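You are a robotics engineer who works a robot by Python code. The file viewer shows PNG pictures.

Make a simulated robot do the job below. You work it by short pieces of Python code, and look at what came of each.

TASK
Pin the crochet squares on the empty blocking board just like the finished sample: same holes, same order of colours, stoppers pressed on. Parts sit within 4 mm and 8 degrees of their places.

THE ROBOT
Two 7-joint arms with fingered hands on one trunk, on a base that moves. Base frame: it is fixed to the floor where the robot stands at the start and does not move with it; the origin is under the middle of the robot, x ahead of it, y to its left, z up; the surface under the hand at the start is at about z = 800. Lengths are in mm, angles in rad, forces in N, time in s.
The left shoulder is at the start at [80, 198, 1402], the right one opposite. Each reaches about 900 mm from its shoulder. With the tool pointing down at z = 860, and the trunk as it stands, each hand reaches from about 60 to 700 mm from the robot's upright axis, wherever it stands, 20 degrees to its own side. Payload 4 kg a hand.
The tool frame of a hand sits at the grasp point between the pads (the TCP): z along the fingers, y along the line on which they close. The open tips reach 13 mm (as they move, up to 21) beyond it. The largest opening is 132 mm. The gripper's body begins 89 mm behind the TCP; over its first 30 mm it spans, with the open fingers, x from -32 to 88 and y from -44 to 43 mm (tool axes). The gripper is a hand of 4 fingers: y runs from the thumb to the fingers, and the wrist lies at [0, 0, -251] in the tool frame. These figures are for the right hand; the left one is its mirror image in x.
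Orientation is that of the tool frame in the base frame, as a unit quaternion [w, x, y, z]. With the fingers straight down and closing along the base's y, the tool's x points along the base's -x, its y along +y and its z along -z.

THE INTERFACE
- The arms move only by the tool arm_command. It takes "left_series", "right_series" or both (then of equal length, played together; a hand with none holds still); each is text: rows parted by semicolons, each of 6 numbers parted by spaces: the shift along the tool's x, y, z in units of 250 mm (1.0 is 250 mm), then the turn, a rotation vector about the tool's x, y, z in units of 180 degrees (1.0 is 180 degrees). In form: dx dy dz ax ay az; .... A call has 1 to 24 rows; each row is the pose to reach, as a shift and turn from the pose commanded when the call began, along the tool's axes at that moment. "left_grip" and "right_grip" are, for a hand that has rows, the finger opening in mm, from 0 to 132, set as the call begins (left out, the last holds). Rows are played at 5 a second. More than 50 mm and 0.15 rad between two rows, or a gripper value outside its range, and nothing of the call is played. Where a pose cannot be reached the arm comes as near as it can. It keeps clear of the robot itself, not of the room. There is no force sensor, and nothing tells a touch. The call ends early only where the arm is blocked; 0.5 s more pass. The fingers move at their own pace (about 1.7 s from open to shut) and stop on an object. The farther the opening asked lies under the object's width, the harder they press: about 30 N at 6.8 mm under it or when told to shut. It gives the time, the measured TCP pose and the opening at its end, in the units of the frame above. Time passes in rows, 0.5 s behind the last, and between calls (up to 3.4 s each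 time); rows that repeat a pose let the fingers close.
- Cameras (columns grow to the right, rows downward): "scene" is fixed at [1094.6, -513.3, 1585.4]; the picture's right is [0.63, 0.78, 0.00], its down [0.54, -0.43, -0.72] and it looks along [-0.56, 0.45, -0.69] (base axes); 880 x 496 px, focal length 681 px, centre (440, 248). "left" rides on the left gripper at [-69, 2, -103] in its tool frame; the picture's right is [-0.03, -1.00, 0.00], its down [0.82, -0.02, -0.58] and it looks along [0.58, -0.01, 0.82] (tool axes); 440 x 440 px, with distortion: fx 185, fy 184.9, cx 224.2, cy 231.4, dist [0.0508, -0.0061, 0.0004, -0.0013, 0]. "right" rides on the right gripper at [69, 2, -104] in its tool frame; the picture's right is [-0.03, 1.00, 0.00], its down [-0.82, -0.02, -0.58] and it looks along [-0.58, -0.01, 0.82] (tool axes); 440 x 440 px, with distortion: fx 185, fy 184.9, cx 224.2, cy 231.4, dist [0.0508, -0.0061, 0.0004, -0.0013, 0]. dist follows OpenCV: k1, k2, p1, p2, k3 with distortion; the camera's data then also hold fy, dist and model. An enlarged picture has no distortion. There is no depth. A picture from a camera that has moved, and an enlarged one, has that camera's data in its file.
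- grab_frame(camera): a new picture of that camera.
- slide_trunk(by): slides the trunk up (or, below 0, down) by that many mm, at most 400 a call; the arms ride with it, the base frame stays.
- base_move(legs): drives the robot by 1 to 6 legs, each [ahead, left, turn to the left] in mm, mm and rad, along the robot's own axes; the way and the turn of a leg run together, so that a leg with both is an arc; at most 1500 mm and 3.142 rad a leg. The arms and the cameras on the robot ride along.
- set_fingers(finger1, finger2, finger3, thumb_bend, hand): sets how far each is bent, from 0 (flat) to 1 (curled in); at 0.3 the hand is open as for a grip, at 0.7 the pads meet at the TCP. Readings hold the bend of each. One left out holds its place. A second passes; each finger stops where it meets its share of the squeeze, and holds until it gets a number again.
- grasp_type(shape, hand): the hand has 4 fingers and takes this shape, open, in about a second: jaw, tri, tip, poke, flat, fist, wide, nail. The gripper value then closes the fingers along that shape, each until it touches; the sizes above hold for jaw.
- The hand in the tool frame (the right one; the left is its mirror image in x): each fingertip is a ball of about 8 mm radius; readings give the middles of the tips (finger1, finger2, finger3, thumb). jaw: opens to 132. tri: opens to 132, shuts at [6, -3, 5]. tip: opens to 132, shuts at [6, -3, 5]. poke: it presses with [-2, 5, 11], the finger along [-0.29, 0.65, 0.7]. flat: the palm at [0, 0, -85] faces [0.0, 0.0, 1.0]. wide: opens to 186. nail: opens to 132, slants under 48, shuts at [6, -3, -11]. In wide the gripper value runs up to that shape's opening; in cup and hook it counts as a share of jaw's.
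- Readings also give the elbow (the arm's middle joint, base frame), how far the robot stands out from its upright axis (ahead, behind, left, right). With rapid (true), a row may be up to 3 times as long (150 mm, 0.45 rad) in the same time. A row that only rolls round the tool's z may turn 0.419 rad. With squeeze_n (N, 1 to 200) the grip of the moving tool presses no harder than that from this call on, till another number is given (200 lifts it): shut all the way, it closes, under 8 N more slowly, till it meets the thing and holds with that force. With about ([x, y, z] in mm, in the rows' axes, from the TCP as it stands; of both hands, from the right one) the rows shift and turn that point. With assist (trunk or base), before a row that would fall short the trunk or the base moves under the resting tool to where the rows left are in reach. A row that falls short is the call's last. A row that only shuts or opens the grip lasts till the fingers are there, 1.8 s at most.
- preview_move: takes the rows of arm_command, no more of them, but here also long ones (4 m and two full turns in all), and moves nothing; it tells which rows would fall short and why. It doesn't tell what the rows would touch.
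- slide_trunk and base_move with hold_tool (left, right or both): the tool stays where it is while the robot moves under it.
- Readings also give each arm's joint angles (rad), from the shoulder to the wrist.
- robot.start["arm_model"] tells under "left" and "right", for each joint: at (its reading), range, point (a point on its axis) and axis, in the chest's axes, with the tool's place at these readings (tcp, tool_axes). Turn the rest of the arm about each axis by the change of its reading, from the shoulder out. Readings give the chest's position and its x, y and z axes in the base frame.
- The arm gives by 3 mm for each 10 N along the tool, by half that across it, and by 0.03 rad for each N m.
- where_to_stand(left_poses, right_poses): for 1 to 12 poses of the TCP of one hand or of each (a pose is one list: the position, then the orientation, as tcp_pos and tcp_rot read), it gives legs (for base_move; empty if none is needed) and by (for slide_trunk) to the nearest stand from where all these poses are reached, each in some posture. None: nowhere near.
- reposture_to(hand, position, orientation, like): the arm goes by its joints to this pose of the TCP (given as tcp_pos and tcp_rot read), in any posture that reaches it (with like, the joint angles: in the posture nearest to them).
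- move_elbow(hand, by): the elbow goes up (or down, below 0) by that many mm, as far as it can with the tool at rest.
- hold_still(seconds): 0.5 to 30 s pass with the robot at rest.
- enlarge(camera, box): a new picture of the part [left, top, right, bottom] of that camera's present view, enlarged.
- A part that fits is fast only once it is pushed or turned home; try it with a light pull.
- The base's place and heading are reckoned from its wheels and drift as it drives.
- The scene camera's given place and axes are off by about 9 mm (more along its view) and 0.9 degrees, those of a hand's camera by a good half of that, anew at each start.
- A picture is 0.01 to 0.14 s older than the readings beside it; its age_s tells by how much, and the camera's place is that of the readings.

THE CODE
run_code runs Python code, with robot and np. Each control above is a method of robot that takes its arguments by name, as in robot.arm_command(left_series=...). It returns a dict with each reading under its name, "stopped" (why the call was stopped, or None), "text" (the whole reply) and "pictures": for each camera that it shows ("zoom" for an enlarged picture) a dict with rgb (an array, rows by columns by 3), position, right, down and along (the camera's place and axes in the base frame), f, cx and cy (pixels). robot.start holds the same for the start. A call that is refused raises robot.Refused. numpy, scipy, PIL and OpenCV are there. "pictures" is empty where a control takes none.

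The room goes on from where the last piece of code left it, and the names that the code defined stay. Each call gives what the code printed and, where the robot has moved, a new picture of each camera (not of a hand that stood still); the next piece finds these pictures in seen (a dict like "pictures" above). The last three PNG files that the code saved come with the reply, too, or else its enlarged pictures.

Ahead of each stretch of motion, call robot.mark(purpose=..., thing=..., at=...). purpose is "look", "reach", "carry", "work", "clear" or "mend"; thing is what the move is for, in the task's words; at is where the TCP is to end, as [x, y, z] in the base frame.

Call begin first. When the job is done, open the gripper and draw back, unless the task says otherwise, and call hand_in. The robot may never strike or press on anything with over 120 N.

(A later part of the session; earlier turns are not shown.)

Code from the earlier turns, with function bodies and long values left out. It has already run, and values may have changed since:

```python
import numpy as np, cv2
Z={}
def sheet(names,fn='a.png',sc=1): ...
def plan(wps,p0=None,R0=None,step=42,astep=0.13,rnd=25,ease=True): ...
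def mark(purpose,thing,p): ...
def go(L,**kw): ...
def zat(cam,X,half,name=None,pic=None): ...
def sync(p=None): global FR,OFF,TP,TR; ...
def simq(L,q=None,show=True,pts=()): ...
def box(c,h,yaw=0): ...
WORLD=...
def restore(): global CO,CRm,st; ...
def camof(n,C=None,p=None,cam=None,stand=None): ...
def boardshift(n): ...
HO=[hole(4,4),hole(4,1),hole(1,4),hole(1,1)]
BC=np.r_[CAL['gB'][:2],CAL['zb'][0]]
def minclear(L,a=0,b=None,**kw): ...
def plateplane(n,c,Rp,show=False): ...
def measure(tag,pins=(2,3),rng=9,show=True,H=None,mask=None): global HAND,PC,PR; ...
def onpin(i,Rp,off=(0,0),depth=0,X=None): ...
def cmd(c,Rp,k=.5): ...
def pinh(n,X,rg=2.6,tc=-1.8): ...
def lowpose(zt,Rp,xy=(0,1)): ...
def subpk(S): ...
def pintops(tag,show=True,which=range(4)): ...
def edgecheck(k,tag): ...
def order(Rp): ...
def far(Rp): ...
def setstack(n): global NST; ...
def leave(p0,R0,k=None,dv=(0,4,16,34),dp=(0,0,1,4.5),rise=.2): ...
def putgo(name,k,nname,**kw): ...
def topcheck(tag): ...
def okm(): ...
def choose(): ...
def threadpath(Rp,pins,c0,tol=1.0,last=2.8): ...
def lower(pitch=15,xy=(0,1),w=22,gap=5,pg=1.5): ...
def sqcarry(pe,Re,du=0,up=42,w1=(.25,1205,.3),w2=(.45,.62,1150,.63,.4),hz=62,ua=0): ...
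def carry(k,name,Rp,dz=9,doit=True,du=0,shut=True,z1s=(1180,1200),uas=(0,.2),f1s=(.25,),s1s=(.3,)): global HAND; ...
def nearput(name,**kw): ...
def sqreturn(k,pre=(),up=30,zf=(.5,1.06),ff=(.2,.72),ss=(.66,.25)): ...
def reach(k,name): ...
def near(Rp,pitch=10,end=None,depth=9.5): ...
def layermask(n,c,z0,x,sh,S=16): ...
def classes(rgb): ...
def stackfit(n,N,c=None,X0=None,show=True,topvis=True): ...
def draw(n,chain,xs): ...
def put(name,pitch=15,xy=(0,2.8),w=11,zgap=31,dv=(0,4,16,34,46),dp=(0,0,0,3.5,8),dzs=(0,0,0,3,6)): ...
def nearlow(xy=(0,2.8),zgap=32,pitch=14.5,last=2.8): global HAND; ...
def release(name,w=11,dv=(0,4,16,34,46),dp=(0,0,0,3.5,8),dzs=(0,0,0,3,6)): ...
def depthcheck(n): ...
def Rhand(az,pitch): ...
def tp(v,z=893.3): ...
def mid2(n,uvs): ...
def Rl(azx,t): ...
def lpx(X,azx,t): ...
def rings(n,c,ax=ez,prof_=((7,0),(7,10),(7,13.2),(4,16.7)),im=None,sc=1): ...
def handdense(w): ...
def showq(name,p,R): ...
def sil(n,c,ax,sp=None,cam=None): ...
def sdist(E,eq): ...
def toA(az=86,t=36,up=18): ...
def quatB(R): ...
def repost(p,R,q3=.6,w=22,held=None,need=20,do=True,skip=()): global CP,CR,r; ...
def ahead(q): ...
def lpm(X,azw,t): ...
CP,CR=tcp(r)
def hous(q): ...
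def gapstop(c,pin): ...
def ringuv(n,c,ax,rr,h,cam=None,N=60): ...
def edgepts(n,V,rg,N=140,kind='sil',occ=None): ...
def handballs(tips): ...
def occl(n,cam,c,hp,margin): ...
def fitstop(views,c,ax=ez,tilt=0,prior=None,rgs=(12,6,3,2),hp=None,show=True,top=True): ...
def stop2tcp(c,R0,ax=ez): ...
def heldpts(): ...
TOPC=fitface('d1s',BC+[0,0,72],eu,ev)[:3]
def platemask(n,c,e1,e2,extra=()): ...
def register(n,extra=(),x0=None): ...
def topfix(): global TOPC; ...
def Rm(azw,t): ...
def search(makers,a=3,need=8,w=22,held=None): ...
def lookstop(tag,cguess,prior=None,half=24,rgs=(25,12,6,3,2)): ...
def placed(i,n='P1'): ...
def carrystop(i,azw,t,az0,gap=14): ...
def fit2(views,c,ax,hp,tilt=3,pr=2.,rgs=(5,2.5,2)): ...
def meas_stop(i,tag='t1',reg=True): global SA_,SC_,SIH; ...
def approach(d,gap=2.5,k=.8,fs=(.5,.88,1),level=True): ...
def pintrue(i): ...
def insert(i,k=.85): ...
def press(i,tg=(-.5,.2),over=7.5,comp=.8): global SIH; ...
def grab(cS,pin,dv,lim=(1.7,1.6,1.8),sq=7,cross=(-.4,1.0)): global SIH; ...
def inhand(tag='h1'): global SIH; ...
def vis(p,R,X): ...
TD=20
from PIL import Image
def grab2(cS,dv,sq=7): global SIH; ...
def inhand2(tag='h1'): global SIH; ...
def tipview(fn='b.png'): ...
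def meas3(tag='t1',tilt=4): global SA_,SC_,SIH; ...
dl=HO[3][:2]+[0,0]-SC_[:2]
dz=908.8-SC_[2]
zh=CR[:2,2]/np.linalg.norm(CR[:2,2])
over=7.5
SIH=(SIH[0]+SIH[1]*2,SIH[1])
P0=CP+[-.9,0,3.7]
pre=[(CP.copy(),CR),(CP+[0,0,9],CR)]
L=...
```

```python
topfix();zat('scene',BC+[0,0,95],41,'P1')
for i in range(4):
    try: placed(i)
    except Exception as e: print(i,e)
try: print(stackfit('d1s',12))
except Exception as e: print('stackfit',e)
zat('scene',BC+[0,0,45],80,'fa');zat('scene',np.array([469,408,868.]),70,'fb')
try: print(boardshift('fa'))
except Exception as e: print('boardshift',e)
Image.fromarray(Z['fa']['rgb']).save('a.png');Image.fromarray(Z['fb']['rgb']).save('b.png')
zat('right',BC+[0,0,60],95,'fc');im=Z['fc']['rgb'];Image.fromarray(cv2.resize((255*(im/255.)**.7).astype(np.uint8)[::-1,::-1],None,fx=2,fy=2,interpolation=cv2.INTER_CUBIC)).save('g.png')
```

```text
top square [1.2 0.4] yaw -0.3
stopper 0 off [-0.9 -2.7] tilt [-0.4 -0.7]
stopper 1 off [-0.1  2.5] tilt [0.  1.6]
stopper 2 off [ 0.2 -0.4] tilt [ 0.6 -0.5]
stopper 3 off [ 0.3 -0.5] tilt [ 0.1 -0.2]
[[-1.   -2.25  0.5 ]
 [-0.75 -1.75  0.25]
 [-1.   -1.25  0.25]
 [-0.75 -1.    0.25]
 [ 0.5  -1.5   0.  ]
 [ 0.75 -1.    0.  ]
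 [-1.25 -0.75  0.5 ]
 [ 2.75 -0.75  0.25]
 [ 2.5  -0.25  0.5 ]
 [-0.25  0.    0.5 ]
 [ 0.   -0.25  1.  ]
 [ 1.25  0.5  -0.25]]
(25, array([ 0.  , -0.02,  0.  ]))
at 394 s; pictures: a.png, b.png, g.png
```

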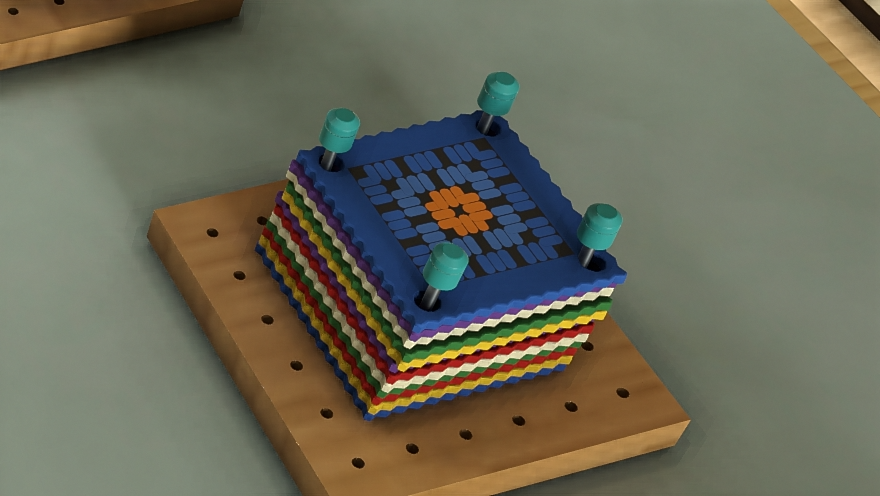

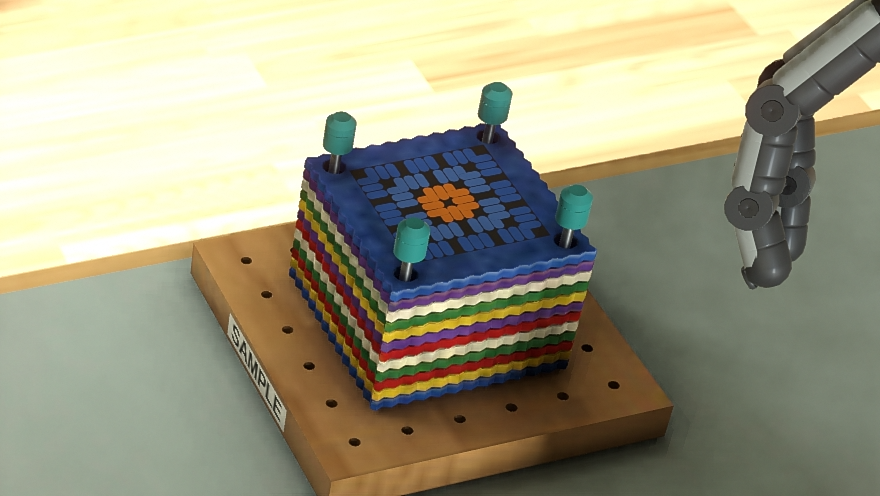

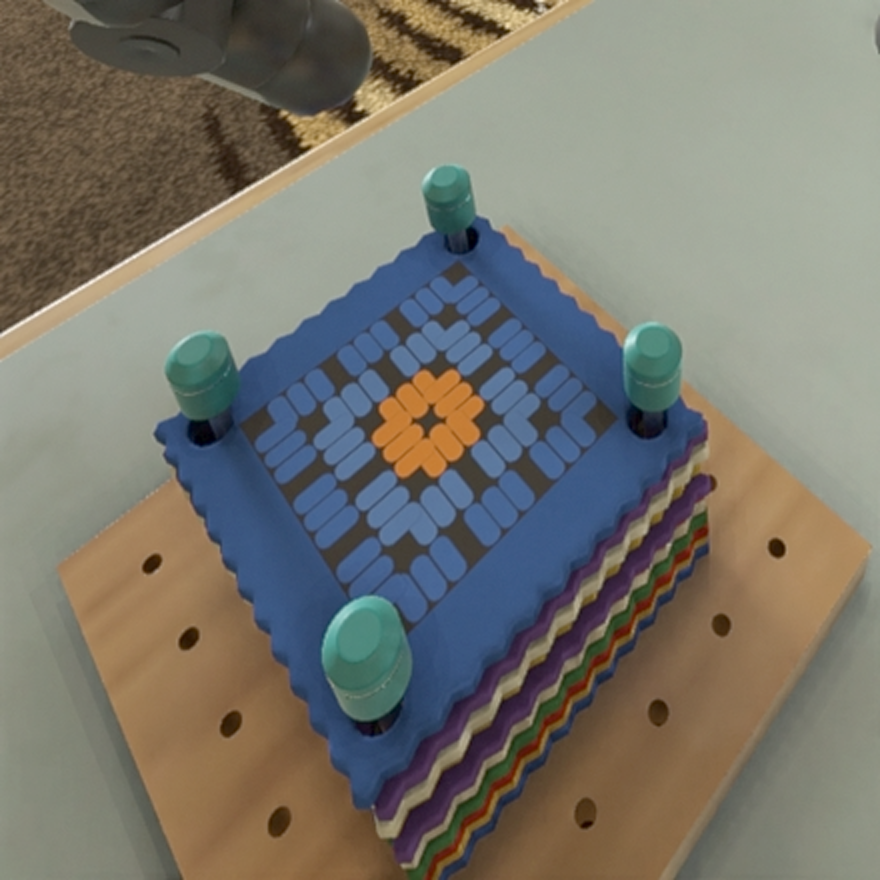

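```python
sync();zat('right',TOPC[0],45,'fp',pic=FR)
f_,Q_=register('fp',[(np.r_[HO[i][:2],z],10) for i in range(4) for z in (905,917)])
ims=[]
for i in range(4):
    c0=placed(i);zat('right',c0+[0,0,8],22,'fq',pic=FR);o,R=camof('fq');cam=(f_(o),Q_@R)
    c1,a1=fitstop([('fq',cam)],c0,prior=lambda c:[(c[2]-908.7)/.05],rgs=(30,15,8,4),top=False,show=False)
    c,a=fitstop([('fq',cam),('P1',None)],(c0+c1)/2,tilt=2,rgs=(12,6,4,3),top=False,show=False);ims+=fitstop.ims[:1]
    print('   both cameras: off',(c-HO[i]).round(1),'tilt',np.degrees(a[:2]).round(1))
sheet(ims,'g.png')
a=robot.start['pictures']['scene']['rgb'];b=robot.grab_frame(camera='scene')['pictures']['scene']['rgb']
for nm,(x0,y0,x1,y1) in dict(sample=(515,158,660,285),tray=(300,360,500,470),holder=(330,275,430,305)).items():
    g=lambda im:cv2.cvtColor(im[y0:y1,x0:x1],cv2.COLOR_RGB2GRAY).astype(np.float32)
    print(nm,cv2.phaseCorrelate(g(a),g(b),cv2.createHanningWindow((x1-x0,y1-y0),cv2.CV_32F)))
Image.fromarray(np.vstack([a,b])).save('a.png')
```

```text
register [ 0.27 -1.31 -0.23  0.12] score 0.96 share 0.99
stopper 0 off [-0.9 -2.7] tilt [-0.4 -0.7]
   both cameras: off [-0.9 -2.5 86.2] tilt [-0.  -1.2]
stopper 1 off [-0.1  2.5] tilt [0.  1.6]
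   both cameras: off [-0.1  2.4 86.2] tilt [0.1 1.9]
stopper 2 off [ 0.2 -0.4] tilt [ 0.6 -0.5]
   both cameras: off [ 0.1 -0.4 86.1] tilt [ 1.4 -0.3]
stopper 3 off [ 0.3 -0.5] tilt [ 0.1 -0.2]
   both cameras: off [ 0.1 -0.5 86.1] tilt [ 0.9 -0.7]
sample ((0.033467203063381135, -0.026143816291522626), 0.9454313416282336)
tray ((-0.09025919127358861, -0.4398061444744741), 0.12424798011779785)
holder ((-16.125672871721306, -1.8939366625301268), 0.031137922286987304)
at 394 s; pictures: g.png, a.png
```

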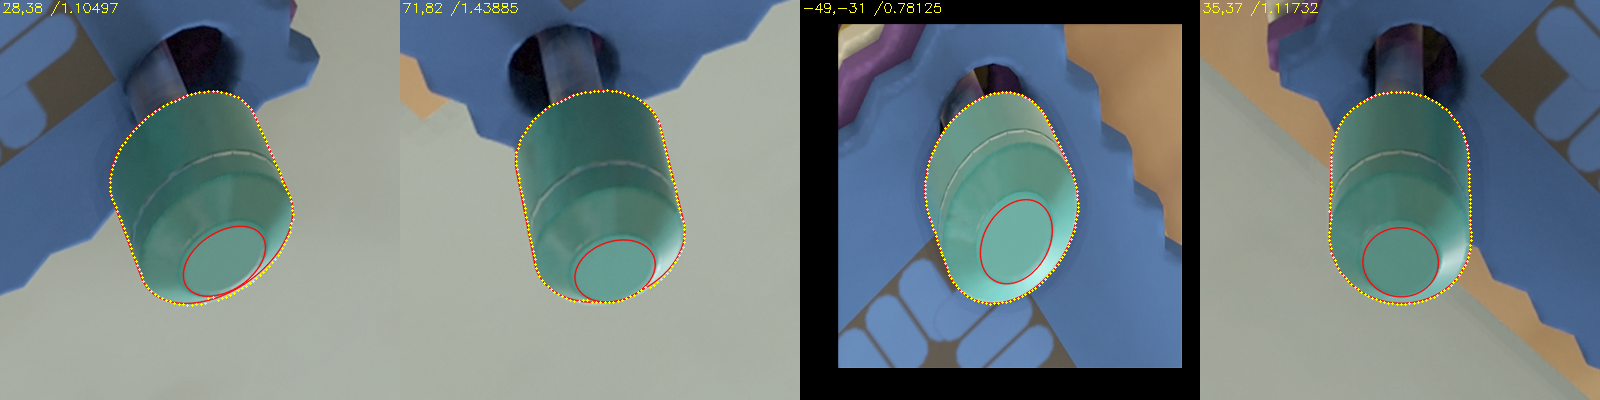

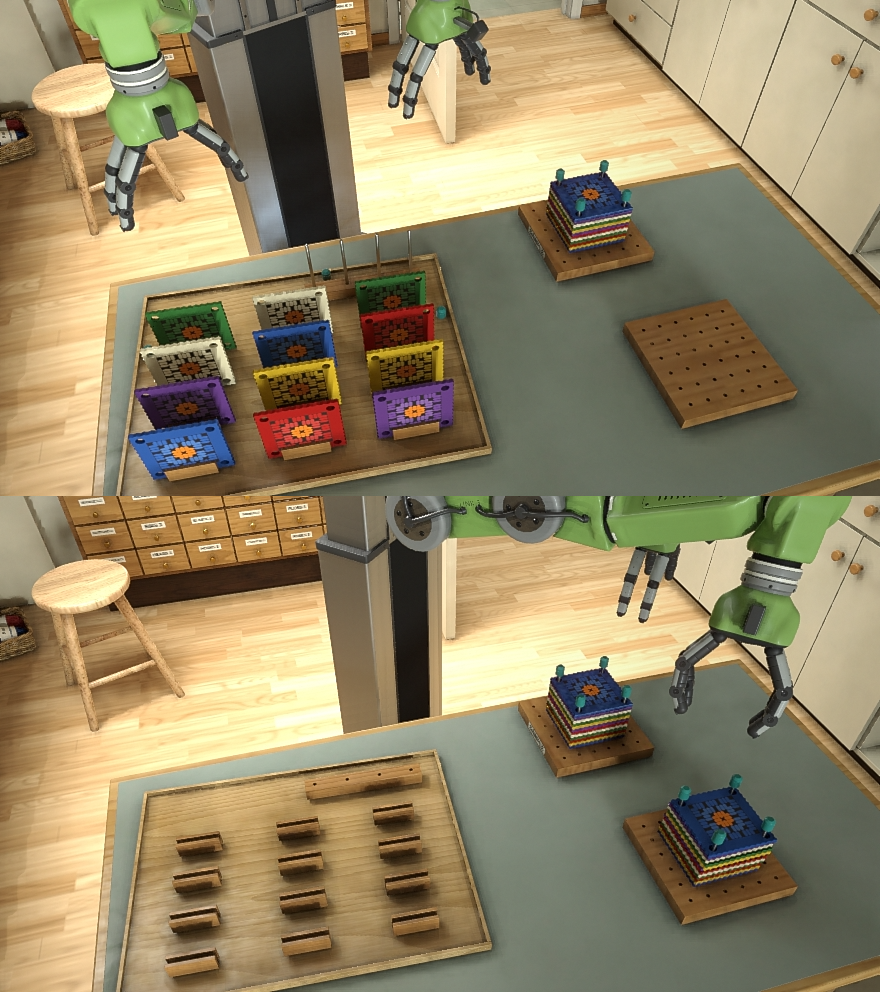

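Request:
hand_in()

```text
Handed in.
```

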